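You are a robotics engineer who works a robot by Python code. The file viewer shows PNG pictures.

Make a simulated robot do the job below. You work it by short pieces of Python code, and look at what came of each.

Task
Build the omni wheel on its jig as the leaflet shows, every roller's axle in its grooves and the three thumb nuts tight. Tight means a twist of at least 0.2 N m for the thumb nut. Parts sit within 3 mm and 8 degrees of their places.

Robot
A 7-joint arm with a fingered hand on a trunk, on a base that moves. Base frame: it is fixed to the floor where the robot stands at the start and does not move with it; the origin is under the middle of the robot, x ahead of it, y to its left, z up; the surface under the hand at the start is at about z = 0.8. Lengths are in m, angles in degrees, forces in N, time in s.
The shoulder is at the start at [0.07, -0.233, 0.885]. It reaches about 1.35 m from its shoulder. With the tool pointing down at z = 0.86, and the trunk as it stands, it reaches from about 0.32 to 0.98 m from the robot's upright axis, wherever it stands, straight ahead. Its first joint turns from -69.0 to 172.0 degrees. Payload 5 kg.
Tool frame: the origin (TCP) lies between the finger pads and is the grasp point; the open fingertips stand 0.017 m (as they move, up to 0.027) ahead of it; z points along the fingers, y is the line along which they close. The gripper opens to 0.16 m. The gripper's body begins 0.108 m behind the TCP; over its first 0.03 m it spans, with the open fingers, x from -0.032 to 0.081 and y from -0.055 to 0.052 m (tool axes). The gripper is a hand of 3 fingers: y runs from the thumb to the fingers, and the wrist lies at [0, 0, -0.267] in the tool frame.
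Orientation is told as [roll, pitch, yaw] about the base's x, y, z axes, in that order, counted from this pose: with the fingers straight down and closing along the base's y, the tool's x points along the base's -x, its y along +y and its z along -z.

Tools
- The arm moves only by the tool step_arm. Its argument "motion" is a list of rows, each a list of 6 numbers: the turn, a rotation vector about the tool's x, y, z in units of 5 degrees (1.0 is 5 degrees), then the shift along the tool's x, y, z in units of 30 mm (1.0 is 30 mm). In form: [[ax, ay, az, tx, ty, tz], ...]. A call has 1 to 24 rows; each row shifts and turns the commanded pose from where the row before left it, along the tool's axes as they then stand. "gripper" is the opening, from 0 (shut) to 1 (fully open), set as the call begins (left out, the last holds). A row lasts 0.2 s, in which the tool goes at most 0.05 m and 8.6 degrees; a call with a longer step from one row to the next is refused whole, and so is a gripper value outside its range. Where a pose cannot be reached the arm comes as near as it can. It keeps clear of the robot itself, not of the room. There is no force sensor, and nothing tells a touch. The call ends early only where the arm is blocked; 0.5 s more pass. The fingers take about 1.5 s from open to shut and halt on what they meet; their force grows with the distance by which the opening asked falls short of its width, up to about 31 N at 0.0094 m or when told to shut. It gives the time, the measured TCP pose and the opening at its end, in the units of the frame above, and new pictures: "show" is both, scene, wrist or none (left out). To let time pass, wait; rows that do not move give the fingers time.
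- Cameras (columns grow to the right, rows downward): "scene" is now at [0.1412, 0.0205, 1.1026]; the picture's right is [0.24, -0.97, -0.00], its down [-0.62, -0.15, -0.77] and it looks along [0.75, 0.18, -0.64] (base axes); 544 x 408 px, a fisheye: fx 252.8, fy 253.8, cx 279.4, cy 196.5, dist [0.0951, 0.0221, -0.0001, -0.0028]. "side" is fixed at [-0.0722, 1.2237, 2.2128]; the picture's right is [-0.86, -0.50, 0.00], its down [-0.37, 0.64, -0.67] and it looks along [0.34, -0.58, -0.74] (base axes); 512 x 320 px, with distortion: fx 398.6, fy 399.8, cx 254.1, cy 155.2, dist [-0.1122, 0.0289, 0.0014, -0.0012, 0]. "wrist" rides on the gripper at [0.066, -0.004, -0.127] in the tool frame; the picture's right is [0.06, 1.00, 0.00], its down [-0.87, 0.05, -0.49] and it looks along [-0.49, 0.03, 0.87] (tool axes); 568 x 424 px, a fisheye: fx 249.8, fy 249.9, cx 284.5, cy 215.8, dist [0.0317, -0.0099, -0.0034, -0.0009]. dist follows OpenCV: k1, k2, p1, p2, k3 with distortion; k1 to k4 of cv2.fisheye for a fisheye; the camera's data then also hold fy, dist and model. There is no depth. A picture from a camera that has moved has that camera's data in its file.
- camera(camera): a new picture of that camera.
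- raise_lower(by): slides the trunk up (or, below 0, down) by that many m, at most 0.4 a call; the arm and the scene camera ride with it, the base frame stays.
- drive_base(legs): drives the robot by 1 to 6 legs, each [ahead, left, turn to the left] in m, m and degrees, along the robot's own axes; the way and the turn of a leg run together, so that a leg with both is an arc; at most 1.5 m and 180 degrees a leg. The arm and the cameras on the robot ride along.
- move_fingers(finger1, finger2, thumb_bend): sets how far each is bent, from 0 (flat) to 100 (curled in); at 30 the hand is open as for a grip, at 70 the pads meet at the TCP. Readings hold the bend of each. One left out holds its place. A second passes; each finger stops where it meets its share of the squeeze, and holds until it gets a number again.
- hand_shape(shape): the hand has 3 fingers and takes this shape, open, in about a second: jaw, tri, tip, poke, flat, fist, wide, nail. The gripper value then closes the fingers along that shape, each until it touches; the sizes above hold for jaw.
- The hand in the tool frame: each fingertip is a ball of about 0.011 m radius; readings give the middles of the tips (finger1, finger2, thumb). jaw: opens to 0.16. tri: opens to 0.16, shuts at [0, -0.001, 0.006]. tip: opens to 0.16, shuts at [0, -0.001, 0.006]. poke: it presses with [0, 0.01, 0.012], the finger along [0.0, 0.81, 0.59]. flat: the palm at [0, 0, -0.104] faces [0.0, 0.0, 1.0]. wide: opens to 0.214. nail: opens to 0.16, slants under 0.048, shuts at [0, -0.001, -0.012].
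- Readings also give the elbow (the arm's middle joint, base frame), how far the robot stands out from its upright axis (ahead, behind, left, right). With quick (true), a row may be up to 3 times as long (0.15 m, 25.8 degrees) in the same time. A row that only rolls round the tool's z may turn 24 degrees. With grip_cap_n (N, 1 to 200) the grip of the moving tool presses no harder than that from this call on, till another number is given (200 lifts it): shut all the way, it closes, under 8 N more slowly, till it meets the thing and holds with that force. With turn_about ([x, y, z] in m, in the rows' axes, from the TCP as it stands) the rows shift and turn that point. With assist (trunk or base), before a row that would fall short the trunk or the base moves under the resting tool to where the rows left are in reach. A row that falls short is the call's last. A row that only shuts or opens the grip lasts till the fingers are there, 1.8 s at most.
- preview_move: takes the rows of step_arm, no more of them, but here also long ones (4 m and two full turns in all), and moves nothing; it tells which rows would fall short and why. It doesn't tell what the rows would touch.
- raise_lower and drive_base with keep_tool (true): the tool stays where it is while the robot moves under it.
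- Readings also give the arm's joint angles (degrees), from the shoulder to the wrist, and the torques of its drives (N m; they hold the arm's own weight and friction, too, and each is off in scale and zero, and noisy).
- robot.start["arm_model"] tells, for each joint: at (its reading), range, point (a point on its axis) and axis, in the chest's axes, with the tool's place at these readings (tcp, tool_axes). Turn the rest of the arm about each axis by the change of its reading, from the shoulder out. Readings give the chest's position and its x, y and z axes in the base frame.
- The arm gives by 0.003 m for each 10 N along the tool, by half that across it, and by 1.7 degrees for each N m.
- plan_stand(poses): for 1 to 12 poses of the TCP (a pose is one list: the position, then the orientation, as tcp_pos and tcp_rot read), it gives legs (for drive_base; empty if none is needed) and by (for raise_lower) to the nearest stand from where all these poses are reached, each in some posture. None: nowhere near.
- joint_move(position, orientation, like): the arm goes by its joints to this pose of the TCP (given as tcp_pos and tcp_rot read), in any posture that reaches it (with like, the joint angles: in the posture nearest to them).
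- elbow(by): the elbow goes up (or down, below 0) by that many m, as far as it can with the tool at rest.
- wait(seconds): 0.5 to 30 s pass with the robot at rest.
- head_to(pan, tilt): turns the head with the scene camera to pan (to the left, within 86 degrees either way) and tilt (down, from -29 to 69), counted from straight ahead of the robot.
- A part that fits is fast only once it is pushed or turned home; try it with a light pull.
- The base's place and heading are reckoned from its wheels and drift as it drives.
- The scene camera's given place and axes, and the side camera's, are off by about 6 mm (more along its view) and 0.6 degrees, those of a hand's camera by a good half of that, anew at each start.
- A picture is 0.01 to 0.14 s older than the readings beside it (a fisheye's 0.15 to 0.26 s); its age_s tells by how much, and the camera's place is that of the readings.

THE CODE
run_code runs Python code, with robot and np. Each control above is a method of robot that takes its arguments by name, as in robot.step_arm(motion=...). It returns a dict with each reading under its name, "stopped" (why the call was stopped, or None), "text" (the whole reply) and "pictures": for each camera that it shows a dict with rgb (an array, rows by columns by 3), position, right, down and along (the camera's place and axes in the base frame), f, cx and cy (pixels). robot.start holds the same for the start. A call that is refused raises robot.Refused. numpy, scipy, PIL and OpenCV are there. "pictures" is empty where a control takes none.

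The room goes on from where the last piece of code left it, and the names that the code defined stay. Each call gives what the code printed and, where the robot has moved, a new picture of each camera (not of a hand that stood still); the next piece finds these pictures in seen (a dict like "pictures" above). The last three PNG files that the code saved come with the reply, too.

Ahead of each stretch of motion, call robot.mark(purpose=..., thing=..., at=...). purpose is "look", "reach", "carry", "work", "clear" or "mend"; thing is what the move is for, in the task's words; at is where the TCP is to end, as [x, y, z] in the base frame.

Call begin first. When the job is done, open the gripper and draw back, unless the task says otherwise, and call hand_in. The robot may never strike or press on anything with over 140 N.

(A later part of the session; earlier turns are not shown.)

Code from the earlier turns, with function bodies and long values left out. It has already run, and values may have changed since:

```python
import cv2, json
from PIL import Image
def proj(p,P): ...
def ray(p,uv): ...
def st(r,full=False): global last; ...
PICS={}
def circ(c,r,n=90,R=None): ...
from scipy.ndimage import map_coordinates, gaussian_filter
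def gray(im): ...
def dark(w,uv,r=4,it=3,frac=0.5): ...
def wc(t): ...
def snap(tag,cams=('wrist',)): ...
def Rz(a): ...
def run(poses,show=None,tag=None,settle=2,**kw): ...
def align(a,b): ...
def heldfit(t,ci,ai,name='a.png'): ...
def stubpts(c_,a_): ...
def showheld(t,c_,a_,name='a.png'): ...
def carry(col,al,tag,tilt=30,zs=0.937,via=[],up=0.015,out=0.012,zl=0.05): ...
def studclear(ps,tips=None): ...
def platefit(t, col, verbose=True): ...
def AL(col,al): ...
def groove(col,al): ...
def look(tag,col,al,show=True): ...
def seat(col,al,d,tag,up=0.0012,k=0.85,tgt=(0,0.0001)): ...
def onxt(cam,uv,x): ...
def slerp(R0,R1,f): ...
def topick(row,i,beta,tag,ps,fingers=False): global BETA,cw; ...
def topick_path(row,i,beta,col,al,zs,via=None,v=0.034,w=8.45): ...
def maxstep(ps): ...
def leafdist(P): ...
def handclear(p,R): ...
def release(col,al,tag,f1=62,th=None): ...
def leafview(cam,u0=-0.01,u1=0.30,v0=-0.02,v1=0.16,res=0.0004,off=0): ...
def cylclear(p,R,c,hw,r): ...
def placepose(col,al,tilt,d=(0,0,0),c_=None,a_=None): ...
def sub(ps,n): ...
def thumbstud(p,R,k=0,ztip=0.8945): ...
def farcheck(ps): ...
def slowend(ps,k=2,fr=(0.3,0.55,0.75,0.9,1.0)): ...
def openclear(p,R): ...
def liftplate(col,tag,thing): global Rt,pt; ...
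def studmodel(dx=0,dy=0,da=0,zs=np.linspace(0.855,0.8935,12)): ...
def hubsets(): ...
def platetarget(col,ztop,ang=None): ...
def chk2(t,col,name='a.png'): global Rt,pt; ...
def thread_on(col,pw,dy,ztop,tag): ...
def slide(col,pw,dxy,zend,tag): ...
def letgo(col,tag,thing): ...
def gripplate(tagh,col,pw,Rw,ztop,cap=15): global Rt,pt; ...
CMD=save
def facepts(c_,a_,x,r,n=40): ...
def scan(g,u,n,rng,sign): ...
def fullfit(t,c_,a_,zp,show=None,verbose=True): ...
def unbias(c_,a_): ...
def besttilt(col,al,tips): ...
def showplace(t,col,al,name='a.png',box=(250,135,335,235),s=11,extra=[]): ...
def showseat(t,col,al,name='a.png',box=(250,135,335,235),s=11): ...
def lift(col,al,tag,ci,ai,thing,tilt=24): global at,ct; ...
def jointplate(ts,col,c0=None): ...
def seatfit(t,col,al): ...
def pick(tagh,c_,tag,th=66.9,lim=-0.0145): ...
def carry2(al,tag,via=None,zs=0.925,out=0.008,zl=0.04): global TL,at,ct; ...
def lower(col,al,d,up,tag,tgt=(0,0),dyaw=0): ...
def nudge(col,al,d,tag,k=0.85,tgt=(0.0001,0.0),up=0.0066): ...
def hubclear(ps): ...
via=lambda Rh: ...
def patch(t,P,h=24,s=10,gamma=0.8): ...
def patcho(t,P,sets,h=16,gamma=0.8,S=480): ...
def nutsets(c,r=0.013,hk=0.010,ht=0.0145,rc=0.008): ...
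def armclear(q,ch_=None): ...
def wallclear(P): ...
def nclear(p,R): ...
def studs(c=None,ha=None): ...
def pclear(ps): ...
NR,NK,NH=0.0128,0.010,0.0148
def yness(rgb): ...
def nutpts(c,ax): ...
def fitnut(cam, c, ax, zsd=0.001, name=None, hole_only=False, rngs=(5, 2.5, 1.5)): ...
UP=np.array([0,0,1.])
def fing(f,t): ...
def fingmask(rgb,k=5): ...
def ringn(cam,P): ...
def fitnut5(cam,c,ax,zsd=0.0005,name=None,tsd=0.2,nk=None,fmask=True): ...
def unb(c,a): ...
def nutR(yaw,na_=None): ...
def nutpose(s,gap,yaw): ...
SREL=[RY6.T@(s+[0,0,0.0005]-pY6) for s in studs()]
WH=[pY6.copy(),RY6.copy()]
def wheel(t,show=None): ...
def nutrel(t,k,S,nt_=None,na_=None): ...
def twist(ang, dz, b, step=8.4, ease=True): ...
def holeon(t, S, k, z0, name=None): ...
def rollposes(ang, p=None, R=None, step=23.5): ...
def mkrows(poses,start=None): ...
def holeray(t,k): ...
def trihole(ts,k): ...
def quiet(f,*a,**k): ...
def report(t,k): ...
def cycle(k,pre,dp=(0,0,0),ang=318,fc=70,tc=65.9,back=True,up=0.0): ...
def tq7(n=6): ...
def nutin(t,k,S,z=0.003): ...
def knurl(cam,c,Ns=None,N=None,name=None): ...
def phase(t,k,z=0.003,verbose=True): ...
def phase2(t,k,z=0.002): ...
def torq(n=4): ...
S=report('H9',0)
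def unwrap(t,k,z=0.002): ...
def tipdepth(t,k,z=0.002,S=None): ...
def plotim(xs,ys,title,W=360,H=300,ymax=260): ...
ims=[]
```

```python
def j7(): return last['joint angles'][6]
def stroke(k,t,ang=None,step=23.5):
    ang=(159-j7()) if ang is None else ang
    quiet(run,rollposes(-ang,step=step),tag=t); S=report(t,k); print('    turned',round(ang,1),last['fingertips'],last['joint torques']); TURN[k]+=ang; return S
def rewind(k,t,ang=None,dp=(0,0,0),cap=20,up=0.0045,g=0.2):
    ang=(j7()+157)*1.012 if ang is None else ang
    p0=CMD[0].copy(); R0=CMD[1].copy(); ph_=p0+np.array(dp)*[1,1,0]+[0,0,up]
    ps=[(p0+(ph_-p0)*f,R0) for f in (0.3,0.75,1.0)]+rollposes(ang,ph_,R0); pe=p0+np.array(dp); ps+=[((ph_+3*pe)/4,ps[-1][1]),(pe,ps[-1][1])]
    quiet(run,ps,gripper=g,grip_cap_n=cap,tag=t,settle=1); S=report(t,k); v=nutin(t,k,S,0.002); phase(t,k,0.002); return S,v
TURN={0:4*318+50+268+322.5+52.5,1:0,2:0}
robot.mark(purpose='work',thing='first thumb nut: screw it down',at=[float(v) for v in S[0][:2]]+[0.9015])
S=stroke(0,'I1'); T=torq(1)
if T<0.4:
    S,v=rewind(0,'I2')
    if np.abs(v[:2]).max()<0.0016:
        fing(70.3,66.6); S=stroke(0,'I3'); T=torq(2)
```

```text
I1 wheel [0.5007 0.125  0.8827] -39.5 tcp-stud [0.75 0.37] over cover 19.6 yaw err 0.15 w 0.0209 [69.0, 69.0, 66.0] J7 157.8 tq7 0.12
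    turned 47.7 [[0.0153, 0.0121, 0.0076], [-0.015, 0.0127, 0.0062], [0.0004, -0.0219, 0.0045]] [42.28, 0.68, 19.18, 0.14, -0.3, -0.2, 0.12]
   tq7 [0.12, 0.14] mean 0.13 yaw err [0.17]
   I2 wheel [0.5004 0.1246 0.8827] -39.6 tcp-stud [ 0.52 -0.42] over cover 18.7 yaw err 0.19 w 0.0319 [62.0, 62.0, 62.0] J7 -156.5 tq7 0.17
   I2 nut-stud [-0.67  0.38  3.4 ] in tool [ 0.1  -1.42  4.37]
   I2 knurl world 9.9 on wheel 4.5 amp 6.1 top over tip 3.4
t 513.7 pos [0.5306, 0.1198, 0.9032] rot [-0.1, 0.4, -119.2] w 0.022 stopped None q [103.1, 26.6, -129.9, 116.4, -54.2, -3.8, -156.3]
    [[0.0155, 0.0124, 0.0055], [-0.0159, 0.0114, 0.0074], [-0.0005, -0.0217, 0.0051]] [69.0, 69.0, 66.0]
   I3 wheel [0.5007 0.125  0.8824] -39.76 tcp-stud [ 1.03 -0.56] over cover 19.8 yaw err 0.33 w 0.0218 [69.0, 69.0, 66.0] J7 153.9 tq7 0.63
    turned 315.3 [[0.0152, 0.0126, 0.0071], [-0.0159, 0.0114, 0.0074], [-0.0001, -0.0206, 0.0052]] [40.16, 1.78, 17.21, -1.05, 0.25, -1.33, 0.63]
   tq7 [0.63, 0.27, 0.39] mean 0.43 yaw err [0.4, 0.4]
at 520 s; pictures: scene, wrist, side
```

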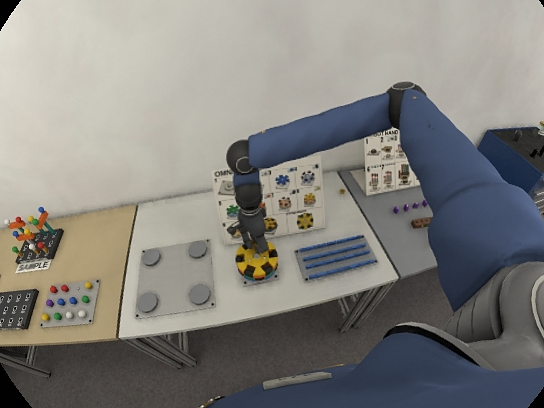

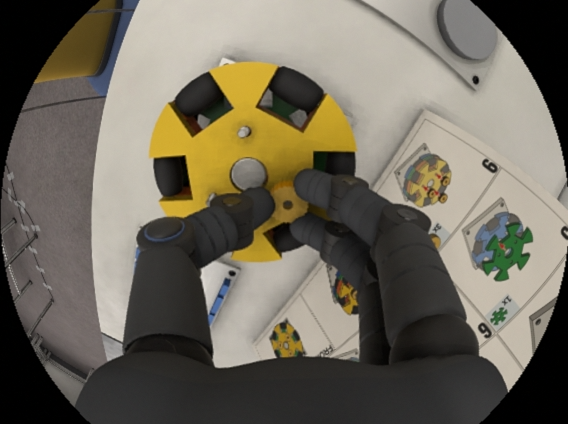

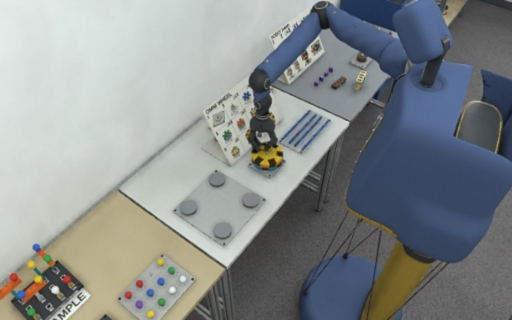

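```python
for t,ang in [('G9',-36.5),('H0',-36.5),('H6',-39.5),('H7',-39.4),('H8',-38.7),('H9',-39.7),('I1',-39.5),('I2',-39.6),('I3',-39.7),('H3',-39.7),('H4b',-39.3)]:
    WH[0]=np.array([0.5,0.125,0.883]); WH[1]=Rz(ang); quiet(holeray,t,0)
for ts in (['G9','H0'],['H3','H4b'],['H6','H7'],['H8','H9','I1'],['I2','I3']): trihole(ts,0)
phase2('I2',0); phase2('I3',0)
# height of a nut on the table, by triangulation
def holeray_w(t,c):
    cam=wc(t); gg=gaussian_filter(gray(cam['rgb']),0.5); rp=np.linalg.norm(proj(cam,circ(c,0.0033,12))-proj(cam,c),axis=1).max()
    v=dark(PICS[t]['wrist'],proj(cam,c)[0],rp+2.5,it=6); return cam['position'],ray(cam,v[None])[0]
for n,c,ts in [('n2',np.array([0.742,-0.368,0.8135]),['E1','E2','E3','h3','h4','h7','h2']),('n1',np.array([0.6856,-0.268,0.814]),['E1','E2','h7','h2','B10','B7','h8'])]:
    A=np.zeros((3,3)); b=np.zeros(3); L=[holeray_w(t,c) for t in ts]
    for o,v in L: M=np.eye(3)-np.outer(v,v); A+=M; b+=M@o
    x=np.linalg.solve(A,b); print(n,np.round(x,4),[round(np.linalg.norm(np.cross(x-o,v))*1e3,1) for o,v in L])
S=quiet(wheel,'I3')
```

```text
['G9', 'H0'] nut top over cover mm 15.38 xy - stud [-0.68  0.47] miss [0. 0.]
['H3', 'H4b'] nut top over cover mm 15.33 xy - stud [-0.87  0.21] miss [0.08 0.08]
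['H6', 'H7'] nut top over cover mm 15.01 xy - stud [-0.78  0.2 ] miss [0.03 0.03]
['H8', 'H9', 'I1'] nut top over cover mm 14.76 xy - stud [-0.7   0.43] miss [0.03 0.07 0.05]
['I2', 'I3'] nut top over cover mm 15.33 xy - stud [-0.94  0.49] miss [0.01 0.01]
   I2 knurl on wheel 4.5 amp 6.2
   I3 knurl on wheel 9.7 amp 5.8
n2 [ 0.742  -0.3679  0.8124] [np.float64(0.1), np.float64(0.5), np.float64(0.1), np.float64(1.5), np.float64(1.4), np.float64(0.1), np.float64(0.4)]
n1 [ 0.686  -0.2684  0.8163] [np.float64(0.3), np.float64(0.3), np.float64(0.0), np.float64(0.2), np.float64(0.3), np.float64(0.1), np.float64(0.4)]
at 520 s; pictures: none, as the robot has not moved
```

```python
snap('I3b'); report('I3b',0); phase2('I3b',0,0.0035)
run([(CMD[0],CMD[1]@Rz(3)),(CMD[0],CMD[1]@Rz(6))],tag='I4',settle=0); TURN[0]+=6; S=report('I4',0); print(last['fingertips'],last['joint torques']); phase2('I4',0,0.0035); T=torq(3)
Image.fromarray(np.vstack([unwrap(t,0,0.0035) for t in ('I2','I3','I3b','I4')])).save('a.png')
```

```text
I3b tcp est [0.5313 0.1195 0.9018] minus cmd mm [-1.  -2.6 -1.1] deg [-0.54  0.09  0.33]
   I3b wheel [0.5007 0.1254 0.883 ] -39.8 tcp-stud [ 1.03 -0.31] over cover 18.7 yaw err 0.32 w 0.0218 [69.0, 69.0, 66.0] J7 153.9 tq7 0.63
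   I3b knurl on wheel 9.1 amp 4.5
t 521.0 pos [0.5311, 0.1183, 0.9015] rot [-0.2, 0.1, -80.1] w 0.0211 stopped None q [86.7, 33.9, -106.9, 114.5, -74.0, -10.2, 159.6]
   err mm [-1.2 -3.9 -1.4] deg [-0.31  0.18  0.4 ]
I4 tcp est [0.5309 0.1191 0.902 ] minus cmd mm [-1.4 -3.  -1. ] deg [-0.34  0.16  0.34]
   I4 wheel [0.5006 0.1254 0.8831] -39.73 tcp-stud [ 1.04 -0.75] over cover 18.8 yaw err 0.34 w 0.0211 [69.0, 69.0, 66.0] J7 159.6 tq7 0.43
[[0.0152, 0.0126, 0.0071], [-0.0159, 0.0114, 0.0074], [-0.0001, -0.0206, 0.0052]] [39.25, 1.96, 18.1, -2.01, 0.14, -1.57, 0.43]
   I4 knurl on wheel 3.4 amp 5.9
   tq7 [0.43, 0.33, 0.06, 0.25] mean 0.27 yaw err [0.4, 0.4, 0.4]
at 523 s; pictures: scene, wrist, side, a.png
```

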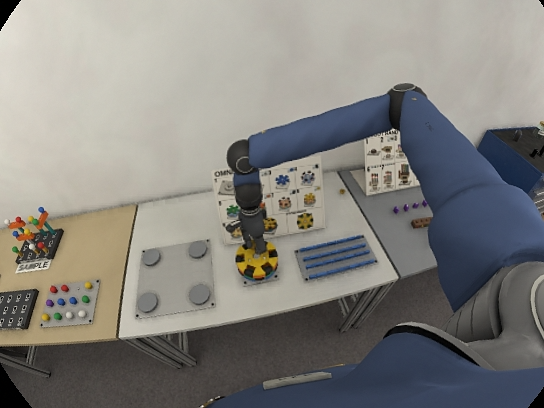

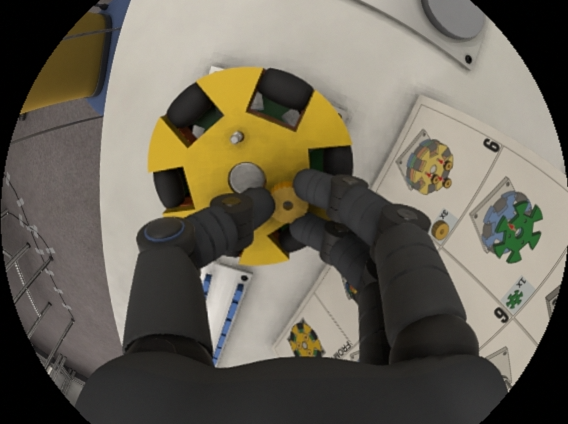

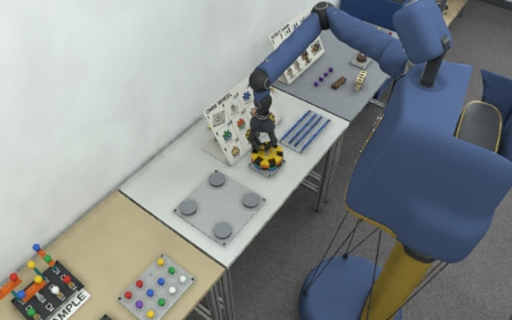

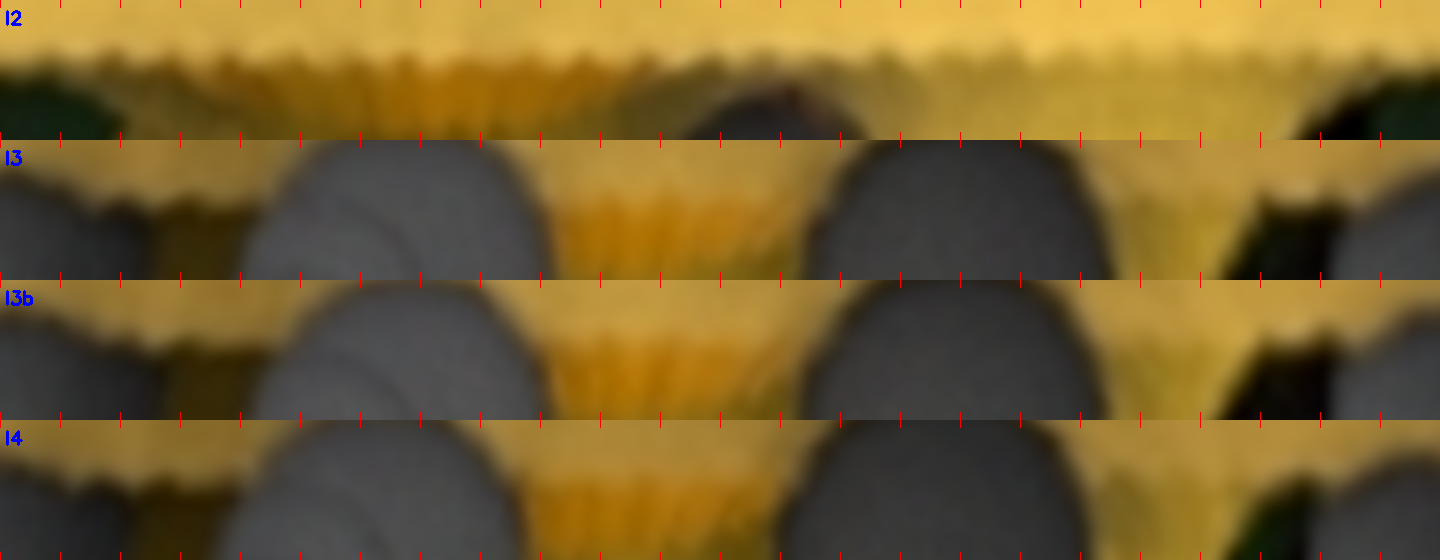

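```python
p0=CMD[0].copy(); R0=CMD[1].copy(); ph_=p0+[0,0,0.0045]
quiet(run,[(p0+(ph_-p0)*f,R0) for f in (0.3,0.75,1.0)],gripper=0.2,grip_cap_n=20,tag='I5',settle=0); report('I5',0); phase('I5',0)
quiet(run,rollposes(215),tag='I6',settle=0); report('I6',0); phase('I6',0)
ps=rollposes(105); pe=p0+[-0.0005,0.0002,0]; ps+=[((ph_+3*pe)/4,ps[-1][1]),(pe,ps[-1][1])]
quiet(run,ps,tag='I7',settle=1); S=report('I7',0); phase('I7',0); v=nutin('I7',0,S)
for t in ('I5','I6','I7'): quiet(holeray,t,0)
trihole(['I5','I6','I7'],0); trihole(['I5','I7'],0)
ims=[]
for t in ('G2','G5','H2','I6'):
    WH[1]=Rz(-35 if t[0]=='G' else -39); xs,f,th,c=tipdepth(t,0); ims.append(plotim(xs*1e3,[f[:,0],f[:,2],f[:,2]/f[:,0]*200],t+' %.1f'%np.degrees(th)))
    ims[-1]=np.vstack([ims[-1],cv2.resize(patch(t,c,9,gamma=1),(360,360))])
Image.fromarray(np.hstack(ims)).save('a.png'); S=quiet(wheel,'I7')
```

```text
I5 wheel [0.5004 0.1267 0.8846] -39.6 tcp-stud [ 0.82 -0.08] over cover 22.0 yaw err 0.22 w 0.0322 [62.0, 62.0, 62.0] J7 161.0 tq7 0.22
   I5 knurl world 7.7 on wheel 2.3 amp 5.1 top over tip 1.47
   I6 wheel [0.5024 0.1249 0.8827] -38.16 tcp-stud [ 0.26 -0.47] over cover 22.2 yaw err 0.41 w 0.0322 [62.0, 62.0, 62.0] J7 -51.1 tq7 0.05
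   I6 knurl world 9.3 on wheel 2.5 amp 10.3 top over tip 2.22
   I7 wheel [0.5003 0.1246 0.8827] -39.62 tcp-stud [-0.28 -0.02] over cover 18.8 yaw err 0.39 w 0.0322 [62.0, 62.0, 62.0] J7 -155.6 tq7 0.2
   I7 knurl world 7.5 on wheel 2.1 amp 6.1 top over tip 2.72
   I7 nut-stud [-0.67  0.14  2.67] in tool [-0.09 -0.43  5.17]
['I5', 'I6', 'I7'] nut top over cover mm 14.9 xy - stud [-0.83  0.4 ] miss [0.1  0.13 0.04]
['I5', 'I7'] nut top over cover mm 15.11 xy - stud [-0.87  0.54] miss [0. 0.]
at 529 s; pictures: scene, wrist, side, a.png
```

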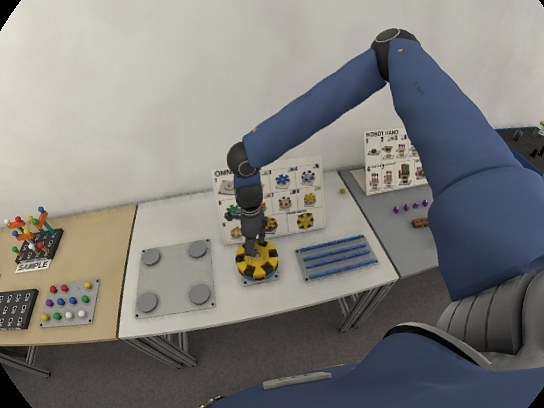

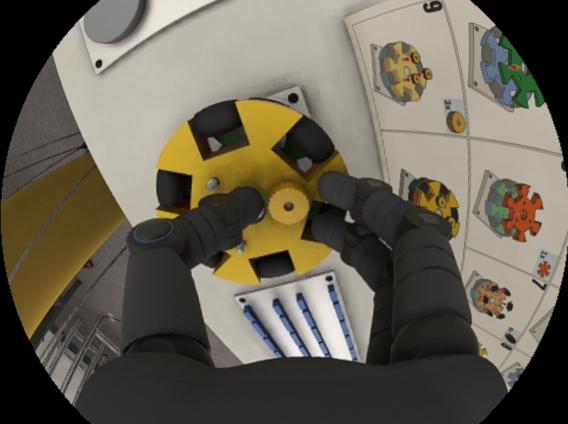

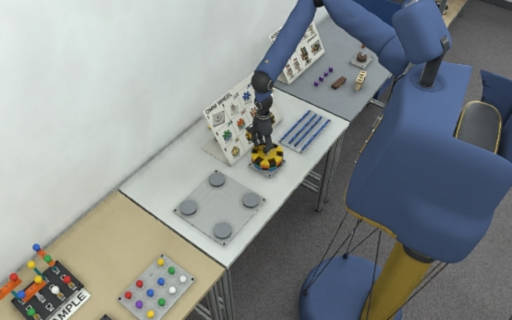

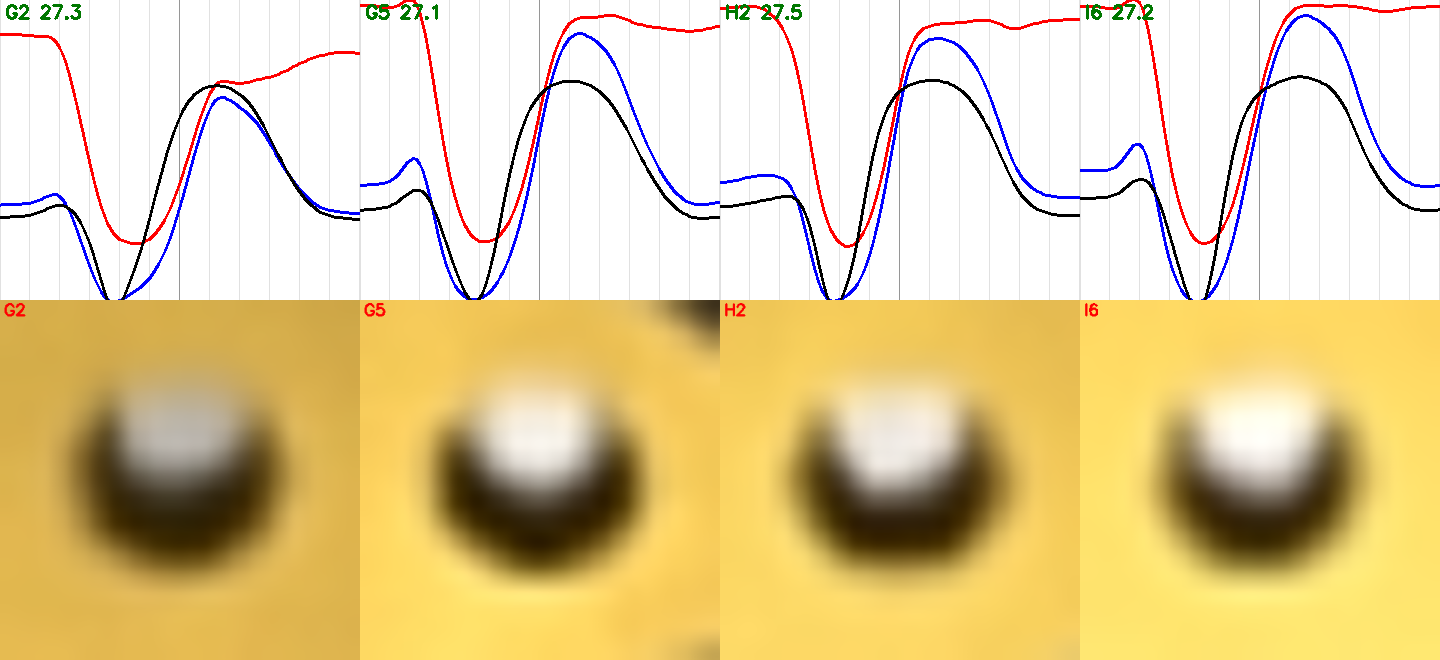

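```python
SREL[0]=SREL[0]+np.array([-0.0008,0.0004,0]); NH=0.015; ZN=0.004
robot.mark(purpose='work',thing='first thumb nut: turn it tight',at=[float(v) for v in S[0][:2]]+[0.9015])
quiet(run,[(CMD[0]+np.array([0,0.0006,0]),CMD[1])],grip_cap_n=200)
fing(71.3,67.3); snap('J0'); report('J0',0); phase2('J0',0,ZN); print(last['joint torques'])
for i in (1,2,3,4):
    t='J%d'%i; quiet(run,[(CMD[0],CMD[1]@Rz(5))],tag=t,settle=0); report(t,0); phase2(t,0,ZN); print('    ',last['fingertips'],last['joint torques'])
T=torq(2)
Image.fromarray(np.vstack([unwrap(t,0,ZN) for t in ('I7','J0','J1','J2','J3','J4')])).save('a.png')
```

```text
t 531.9 pos [0.53, 0.121, 0.9015] rot [0.1, 0.4, -120.1] w 0.0181 stopped None q [102.0, 27.1, -128.7, 116.4, -55.4, -4.6, -155.6]
    [[0.0148, 0.0098, 0.0061], [-0.015, 0.0099, 0.0058], [-0.0001, -0.0184, 0.0052]] [70.0, 70.0, 66.0]
J0 tcp est [0.53   0.1206 0.9019] minus cmd mm [-1.8 -2.3 -1.1] deg [-0.11 -0.26  0.33]
   J0 wheel [0.5002 0.1244 0.8825] -38.21 tcp-stud [ 0.21 -1.13] over cover 19.3 yaw err 0.3 w 0.0181 [70.0, 70.0, 66.0] J7 -155.6 tq7 0.24
   J0 knurl on wheel 6.0 amp 6.3
[40.48, 0.42, 15.88, -1.65, -0.66, -1.15, 0.24]
   J1 wheel [0.5005 0.1249 0.882 ] -39.82 tcp-stud [ 0.83 -0.98] over cover 19.7 yaw err 0.46 w 0.0164 [71.0, 71.0, 67.0] J7 -150.8 tq7 0.0
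   J1 knurl on wheel 5.8 amp 4.5
     [[0.0155, 0.0081, 0.0057], [-0.0151, 0.0077, 0.0046], [-0.0001, -0.0184, 0.0052]] [40.46, -0.53, 17.09, -0.05, -0.59, 0.14, 0.0]
   J2 wheel [0.5004 0.1248 0.8825] -39.83 tcp-stud [-0.16 -0.75] over cover 19.3 yaw err 0.23 w 0.0173 [71.0, 71.0, 68.0] J7 -145.7 tq7 0.44
   J2 knurl on wheel 2.3 amp 4.7
     [[0.0154, 0.0098, 0.0051], [-0.0147, 0.0098, 0.0054], [-0.0001, -0.0189, 0.0054]] [37.84, -0.27, 13.31, -2.15, -0.06, -0.32, 0.44]
   J3 wheel [0.5005 0.1247 0.8826] -38.93 tcp-stud [-0.8  -1.45] over cover 18.1 yaw err 0.39 w 0.0165 [71.0, 71.0, 66.0] J7 -140.9 tq7 0.08
   J3 knurl on wheel 2.1 amp 6.9
     [[0.0155, 0.009, 0.0055], [-0.0152, 0.0072, 0.0054], [0.0, -0.018, 0.0038]] [42.72, -1.49, 19.64, -1.66, -0.42, -0.83, 0.08]
   J4 wheel [0.5004 0.125  0.8821] -39.88 tcp-stud [ 0.6  -0.16] over cover 19.3 yaw err 0.58 w 0.0159 [71.0, 70.0, 66.0] J7 -136.5 tq7 0.22
   J4 knurl on wheel 9.5 amp 7.1
     [[0.015, 0.0081, 0.005], [-0.0148, 0.0104, 0.0055], [0.0003, -0.0198, 0.0053]] [41.8, 0.37, 18.24, -1.14, -0.73, 0.42, 0.22]
   tq7 [0.22, 0.18, 0.02] mean 0.14 yaw err [0.4, 0.3]
at 536 s; pictures: scene, wrist, side, a.png
```

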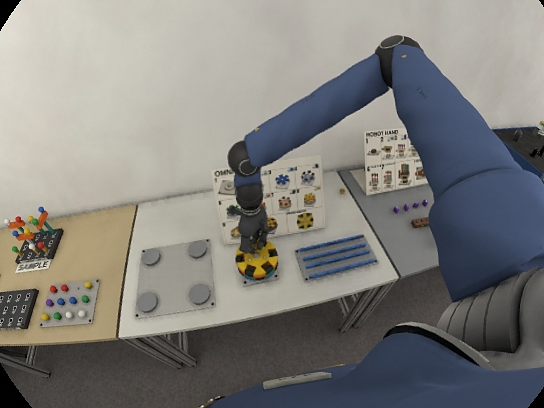

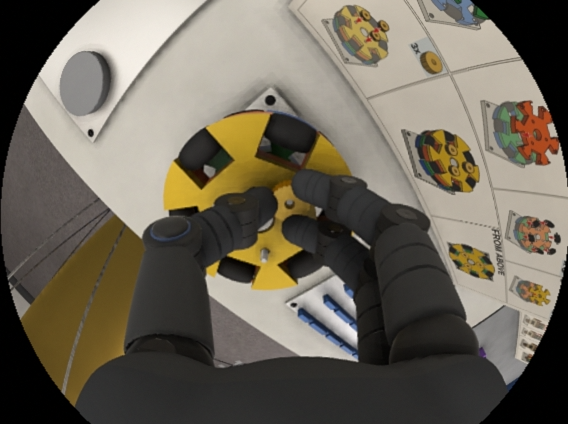

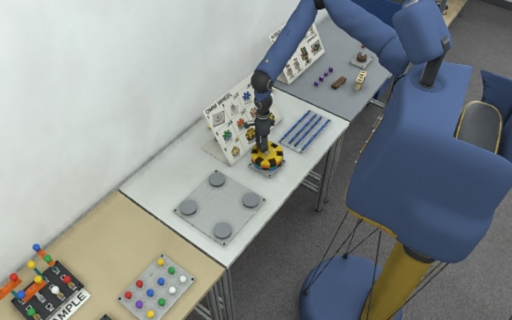

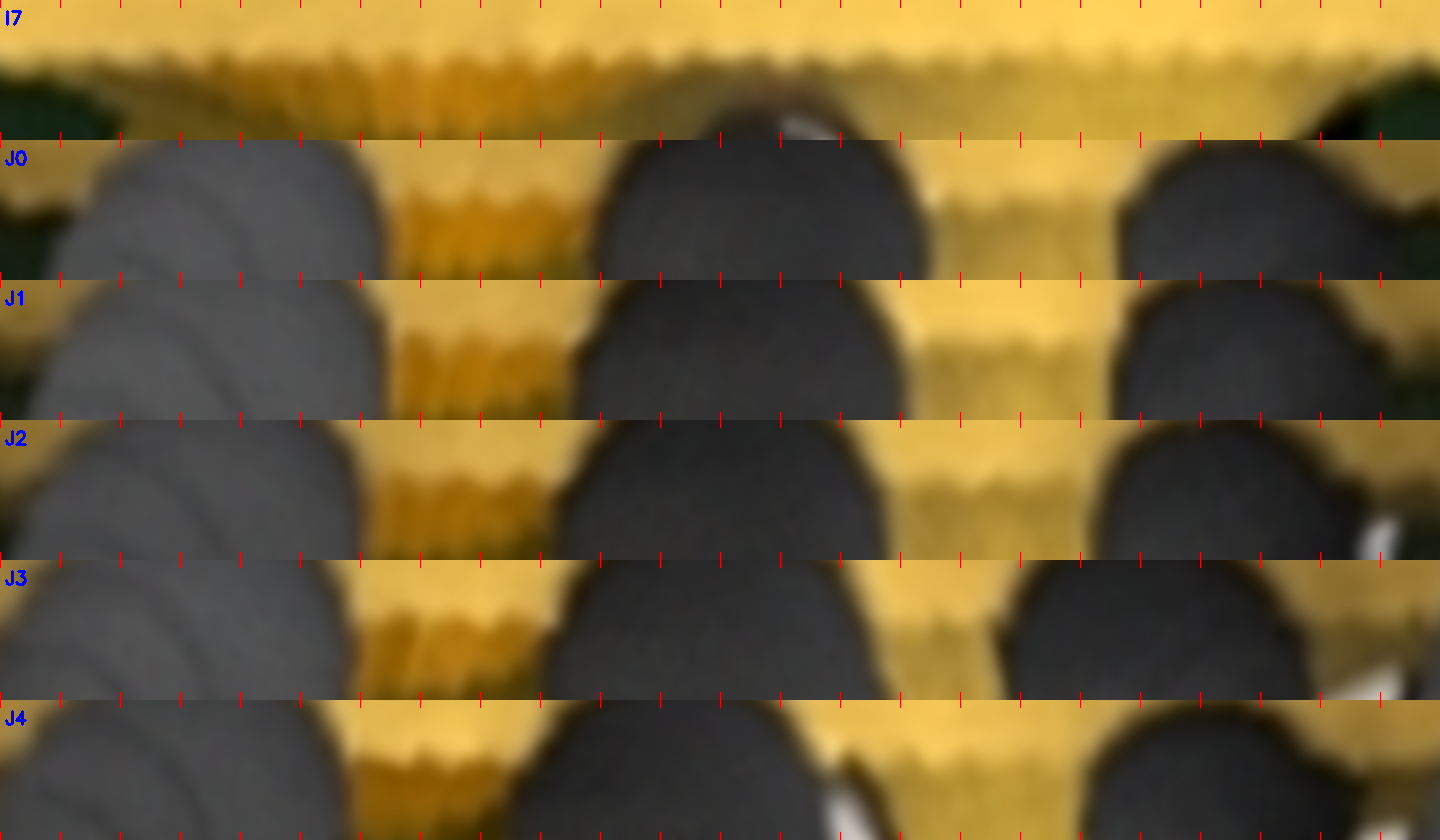

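```python
snap('J5'); report('J5',0); phase2('J5',0,ZN)
p0=CMD[0].copy(); R0=CMD[1].copy(); ph_=p0+[0,0,0.003]
quiet(run,[(p0+(ph_-p0)*f,R0) for f in (0.3,0.75,1.0)],gripper=0.2,tag='J6',settle=0); report('J6',0); phase('J6',0)
quiet(holeray,'J6',0); trihole(['J6','I6','I5'],0)
Image.fromarray(np.vstack([unwrap(t,0,ZN) for t in ('I7','J4','J5','J6')])).save('a.png')
Image.fromarray(cv2.resize(seen['scene']['rgb'][225:300,215:300],None,fx=10,fy=10,interpolation=cv2.INTER_CUBIC)).save('b.png')
```

```text
J5 tcp est [0.5297 0.1207 0.9017] minus cmd mm [-2.1 -2.2 -1.2] deg [-0.07  0.18  0.27]
   J5 wheel [0.5004 0.125  0.8812] -38.01 tcp-stud [-1.44 -1.1 ] over cover 19.9 yaw err 0.31 w 0.0159 [71.0, 70.0, 66.0] J7 -136.5 tq7 0.22
   J5 knurl on wheel 7.7 amp 7.1
   J6 wheel [0.5002 0.1248 0.8825] -39.54 tcp-stud [ 0.34 -0.87] over cover 19.9 yaw err 0.34 w 0.0327 [62.0, 62.0, 62.0] J7 -136.1 tq7 0.07
   J6 knurl world 11.5 on wheel 6.0 amp 7.2 top over tip 2.3
['J6', 'I6', 'I5'] nut top over cover mm 14.98 xy - stud [ 0.   -0.04] miss [0.07 0.1  0.14]
at 538 s; pictures: scene, wrist, side, a.png, b.png
```

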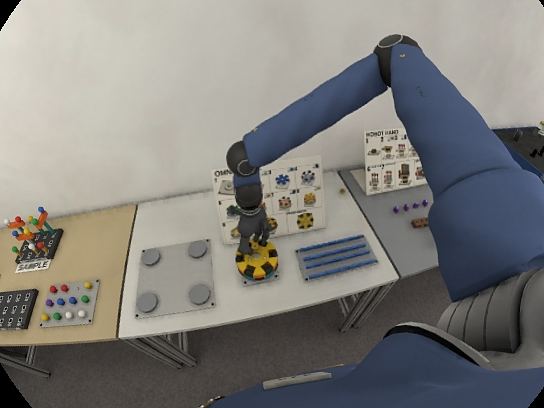

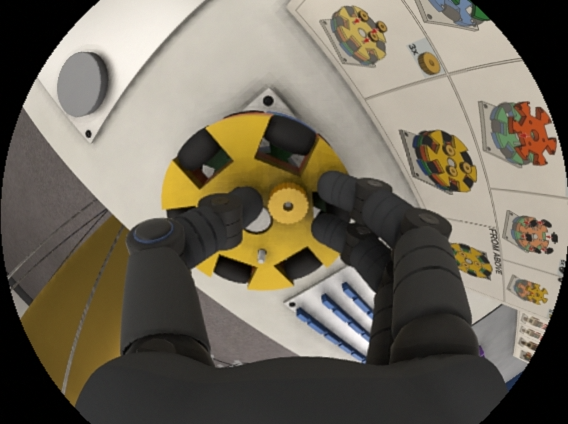

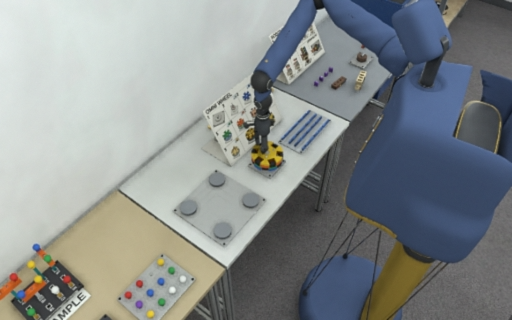

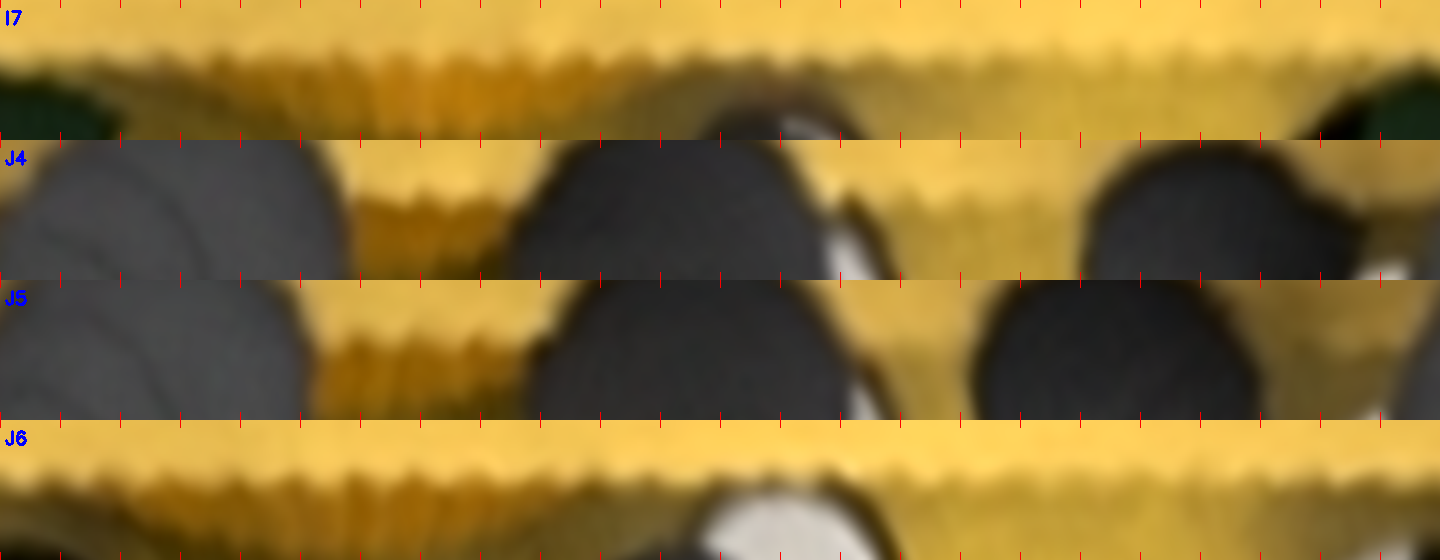

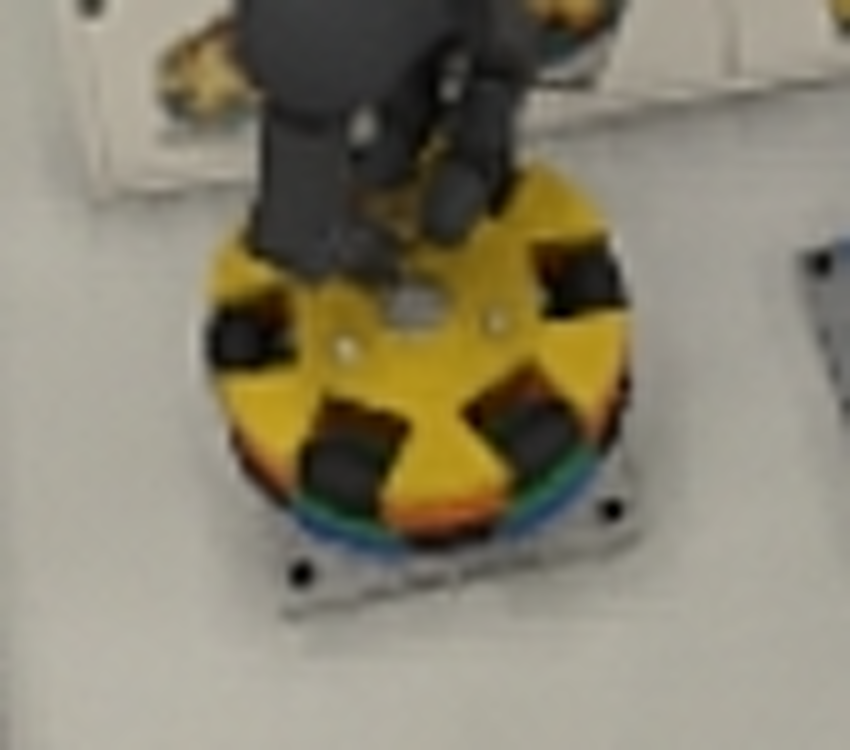

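```python
phase2('I1',0,ZN)
quiet(run,[(CMD[0]+np.array([-0.0002,0.0006,-0.0009]),CMD[1])],grip_cap_n=10)
fing(69.6,65.7); snap('K0'); report('K0',0); phase2('K0',0,ZN); print(last['joint torques'])
for t,a_ in (('K1',57.5),('K2',43.0)):
    quiet(run,rollposes(-a_,step=23.5),tag=t,settle=0); report(t,0); phase2(t,0,ZN); print('    ',last['fingertips'],last['joint torques']); TURN[0]+=a_
Image.fromarray(np.vstack([unwrap(t,0,ZN) for t in ('J6','K0','K1','K2')])).save('a.png')
```

```text
I1 knurl on wheel 4.4 amp 5.8
t 539.5 pos [0.5297, 0.1217, 0.9028] rot [-0.1, 0.0, -140.2] w 0.0249 stopped None q [100.6, 28.0, -126.2, 116.2, -57.9, -4.9, -136.0]
    [[0.0152, 0.0149, 0.0073], [-0.0149, 0.0156, 0.0064], [-0.0002, -0.0216, 0.0049]] [68.0, 67.0, 65.0]
K0 tcp est [0.5296 0.1217 0.9036] minus cmd mm [-2.  -1.8 -1.4] deg [-0.26  0.02  0.31]
   K0 wheel [0.5002 0.1249 0.8821] -39.56 tcp-stud [-0.03  0.47] over cover 20.6 yaw err 0.33 w 0.0249 [68.0, 67.0, 65.0] J7 -136.0 tq7 0.17
   K0 knurl on wheel 5.8 amp 5.4
[45.33, -0.12, 19.94, -1.56, -0.25, -0.3, 0.17]
   K1 wheel [0.5007 0.1254 0.8829] -39.68 tcp-stud [ 0.45 -1.22] over cover 20.2 yaw err 0.42 w 0.0218 [70.0, 68.0, 65.0] J7 -79.4 tq7 0.27
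   K1 knurl on wheel 5.8 amp 11.3
     [[0.0152, 0.0095, 0.0055], [-0.0152, 0.0142, 0.0059], [-0.0008, -0.0242, 0.0052]] [42.87, -1.81, 22.11, -0.22, 1.52, 0.5, 0.27]
   K2 wheel [0.5007 0.1255 0.8834] -37.38 tcp-stud [-0.35 -1.13] over cover 20.8 yaw err 0.6 w 0.0205 [71.0, 68.0, 65.0] J7 -37.3 tq7 0.19
   K2 knurl on wheel 6.1 amp 11.5
     [[0.015, 0.0088, 0.005], [-0.0145, 0.0135, 0.0054], [0.0002, -0.0233, 0.0052]] [42.87, -1.01, 22.07, 0.6, 0.49, 0.03, 0.19]
at 542 s; pictures: scene, wrist, side, a.png
```

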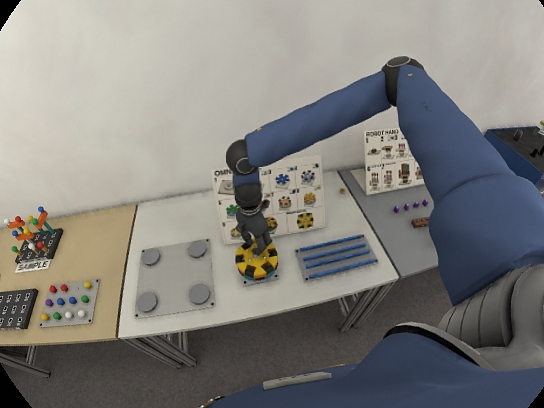

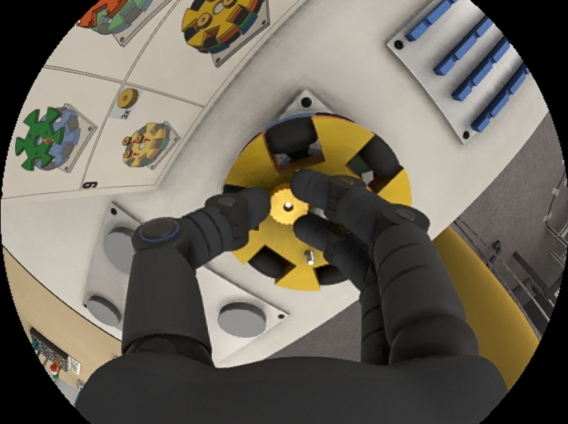

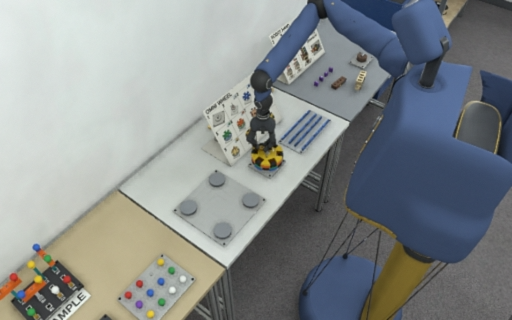

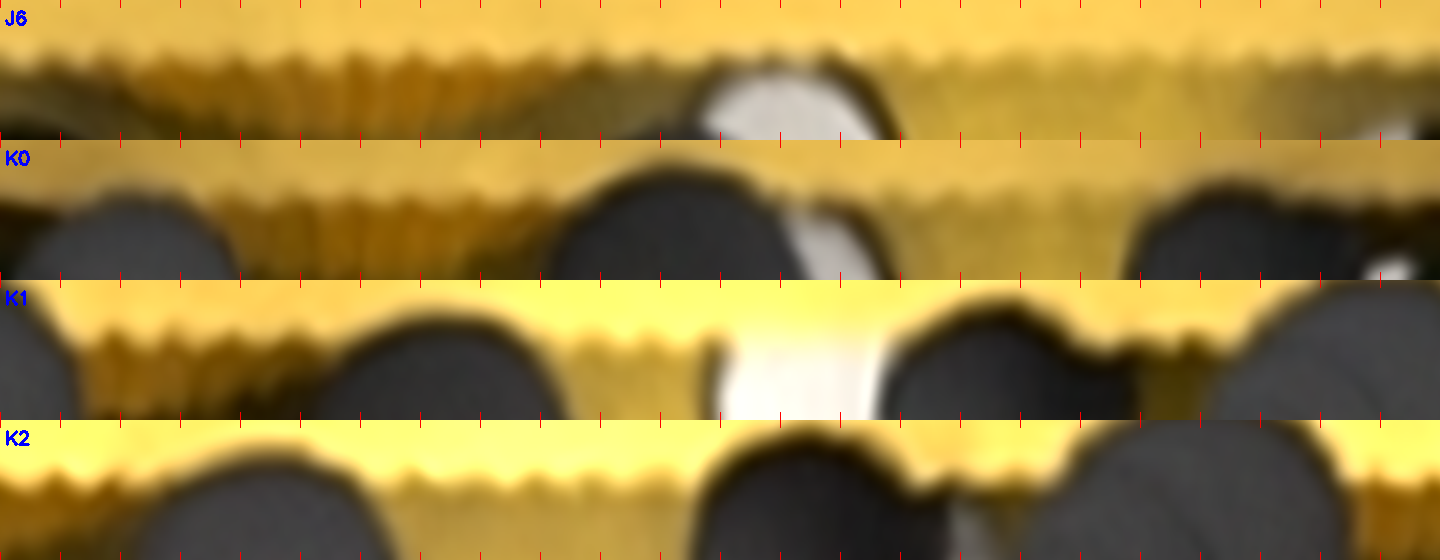

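```python
import inspect
for c in ['wrist','scene','side']:
    q=robot.camera(camera=c); im=q['pictures'][c]['rgb']; Image.fromarray(cv2.resize(im,None,fx=2,fy=2,interpolation=cv2.INTER_CUBIC)).save(f'now_{c}.png')
print(robot.start['text'][:3000] if 'text' in robot.start else '')
```

```text
time_s: 0.0
tcp_pos: [0.6843, 0.1174, 1.1395]
tcp_rot: [0.0, 0.1, 0.0]
grip_width: 0.1598
shape: jaw
bend: [30.0, 30.0, 30.0]
fingertips: [[0.0152, 0.0896, 0.0069], [-0.015, 0.0889, 0.0071], [-0.0007, -0.0922, 0.0055]]
joint angles: [159.1, -10.8, -138.8, 67.9, -83.2, 83.9, 48.9]
joint torques: [30.83, 14.68, 1.66, -13.65, 0.11, -0.23, 0.15]
elbow: [0.292, -0.1026, 1.3859]
trunk travel left (down, up): [-0.275, 0.665]
robot x, y, heading: [0.0005, -0.0003, -0.1]
stands out: [0.741, 0.28, 0.28, 0.315]
chest position: [0.0035, -0.0015, 0.883]
chest axes: [[1.0, 0.0, -0.0034], [0.0, 1.0, 0.0007], [0.0034, -0.0007, 1.0]]
head pan, tilt: [13.7, 39.3]
at 542 s; pictures: now_wrist.png, now_scene.png, now_side.png
```

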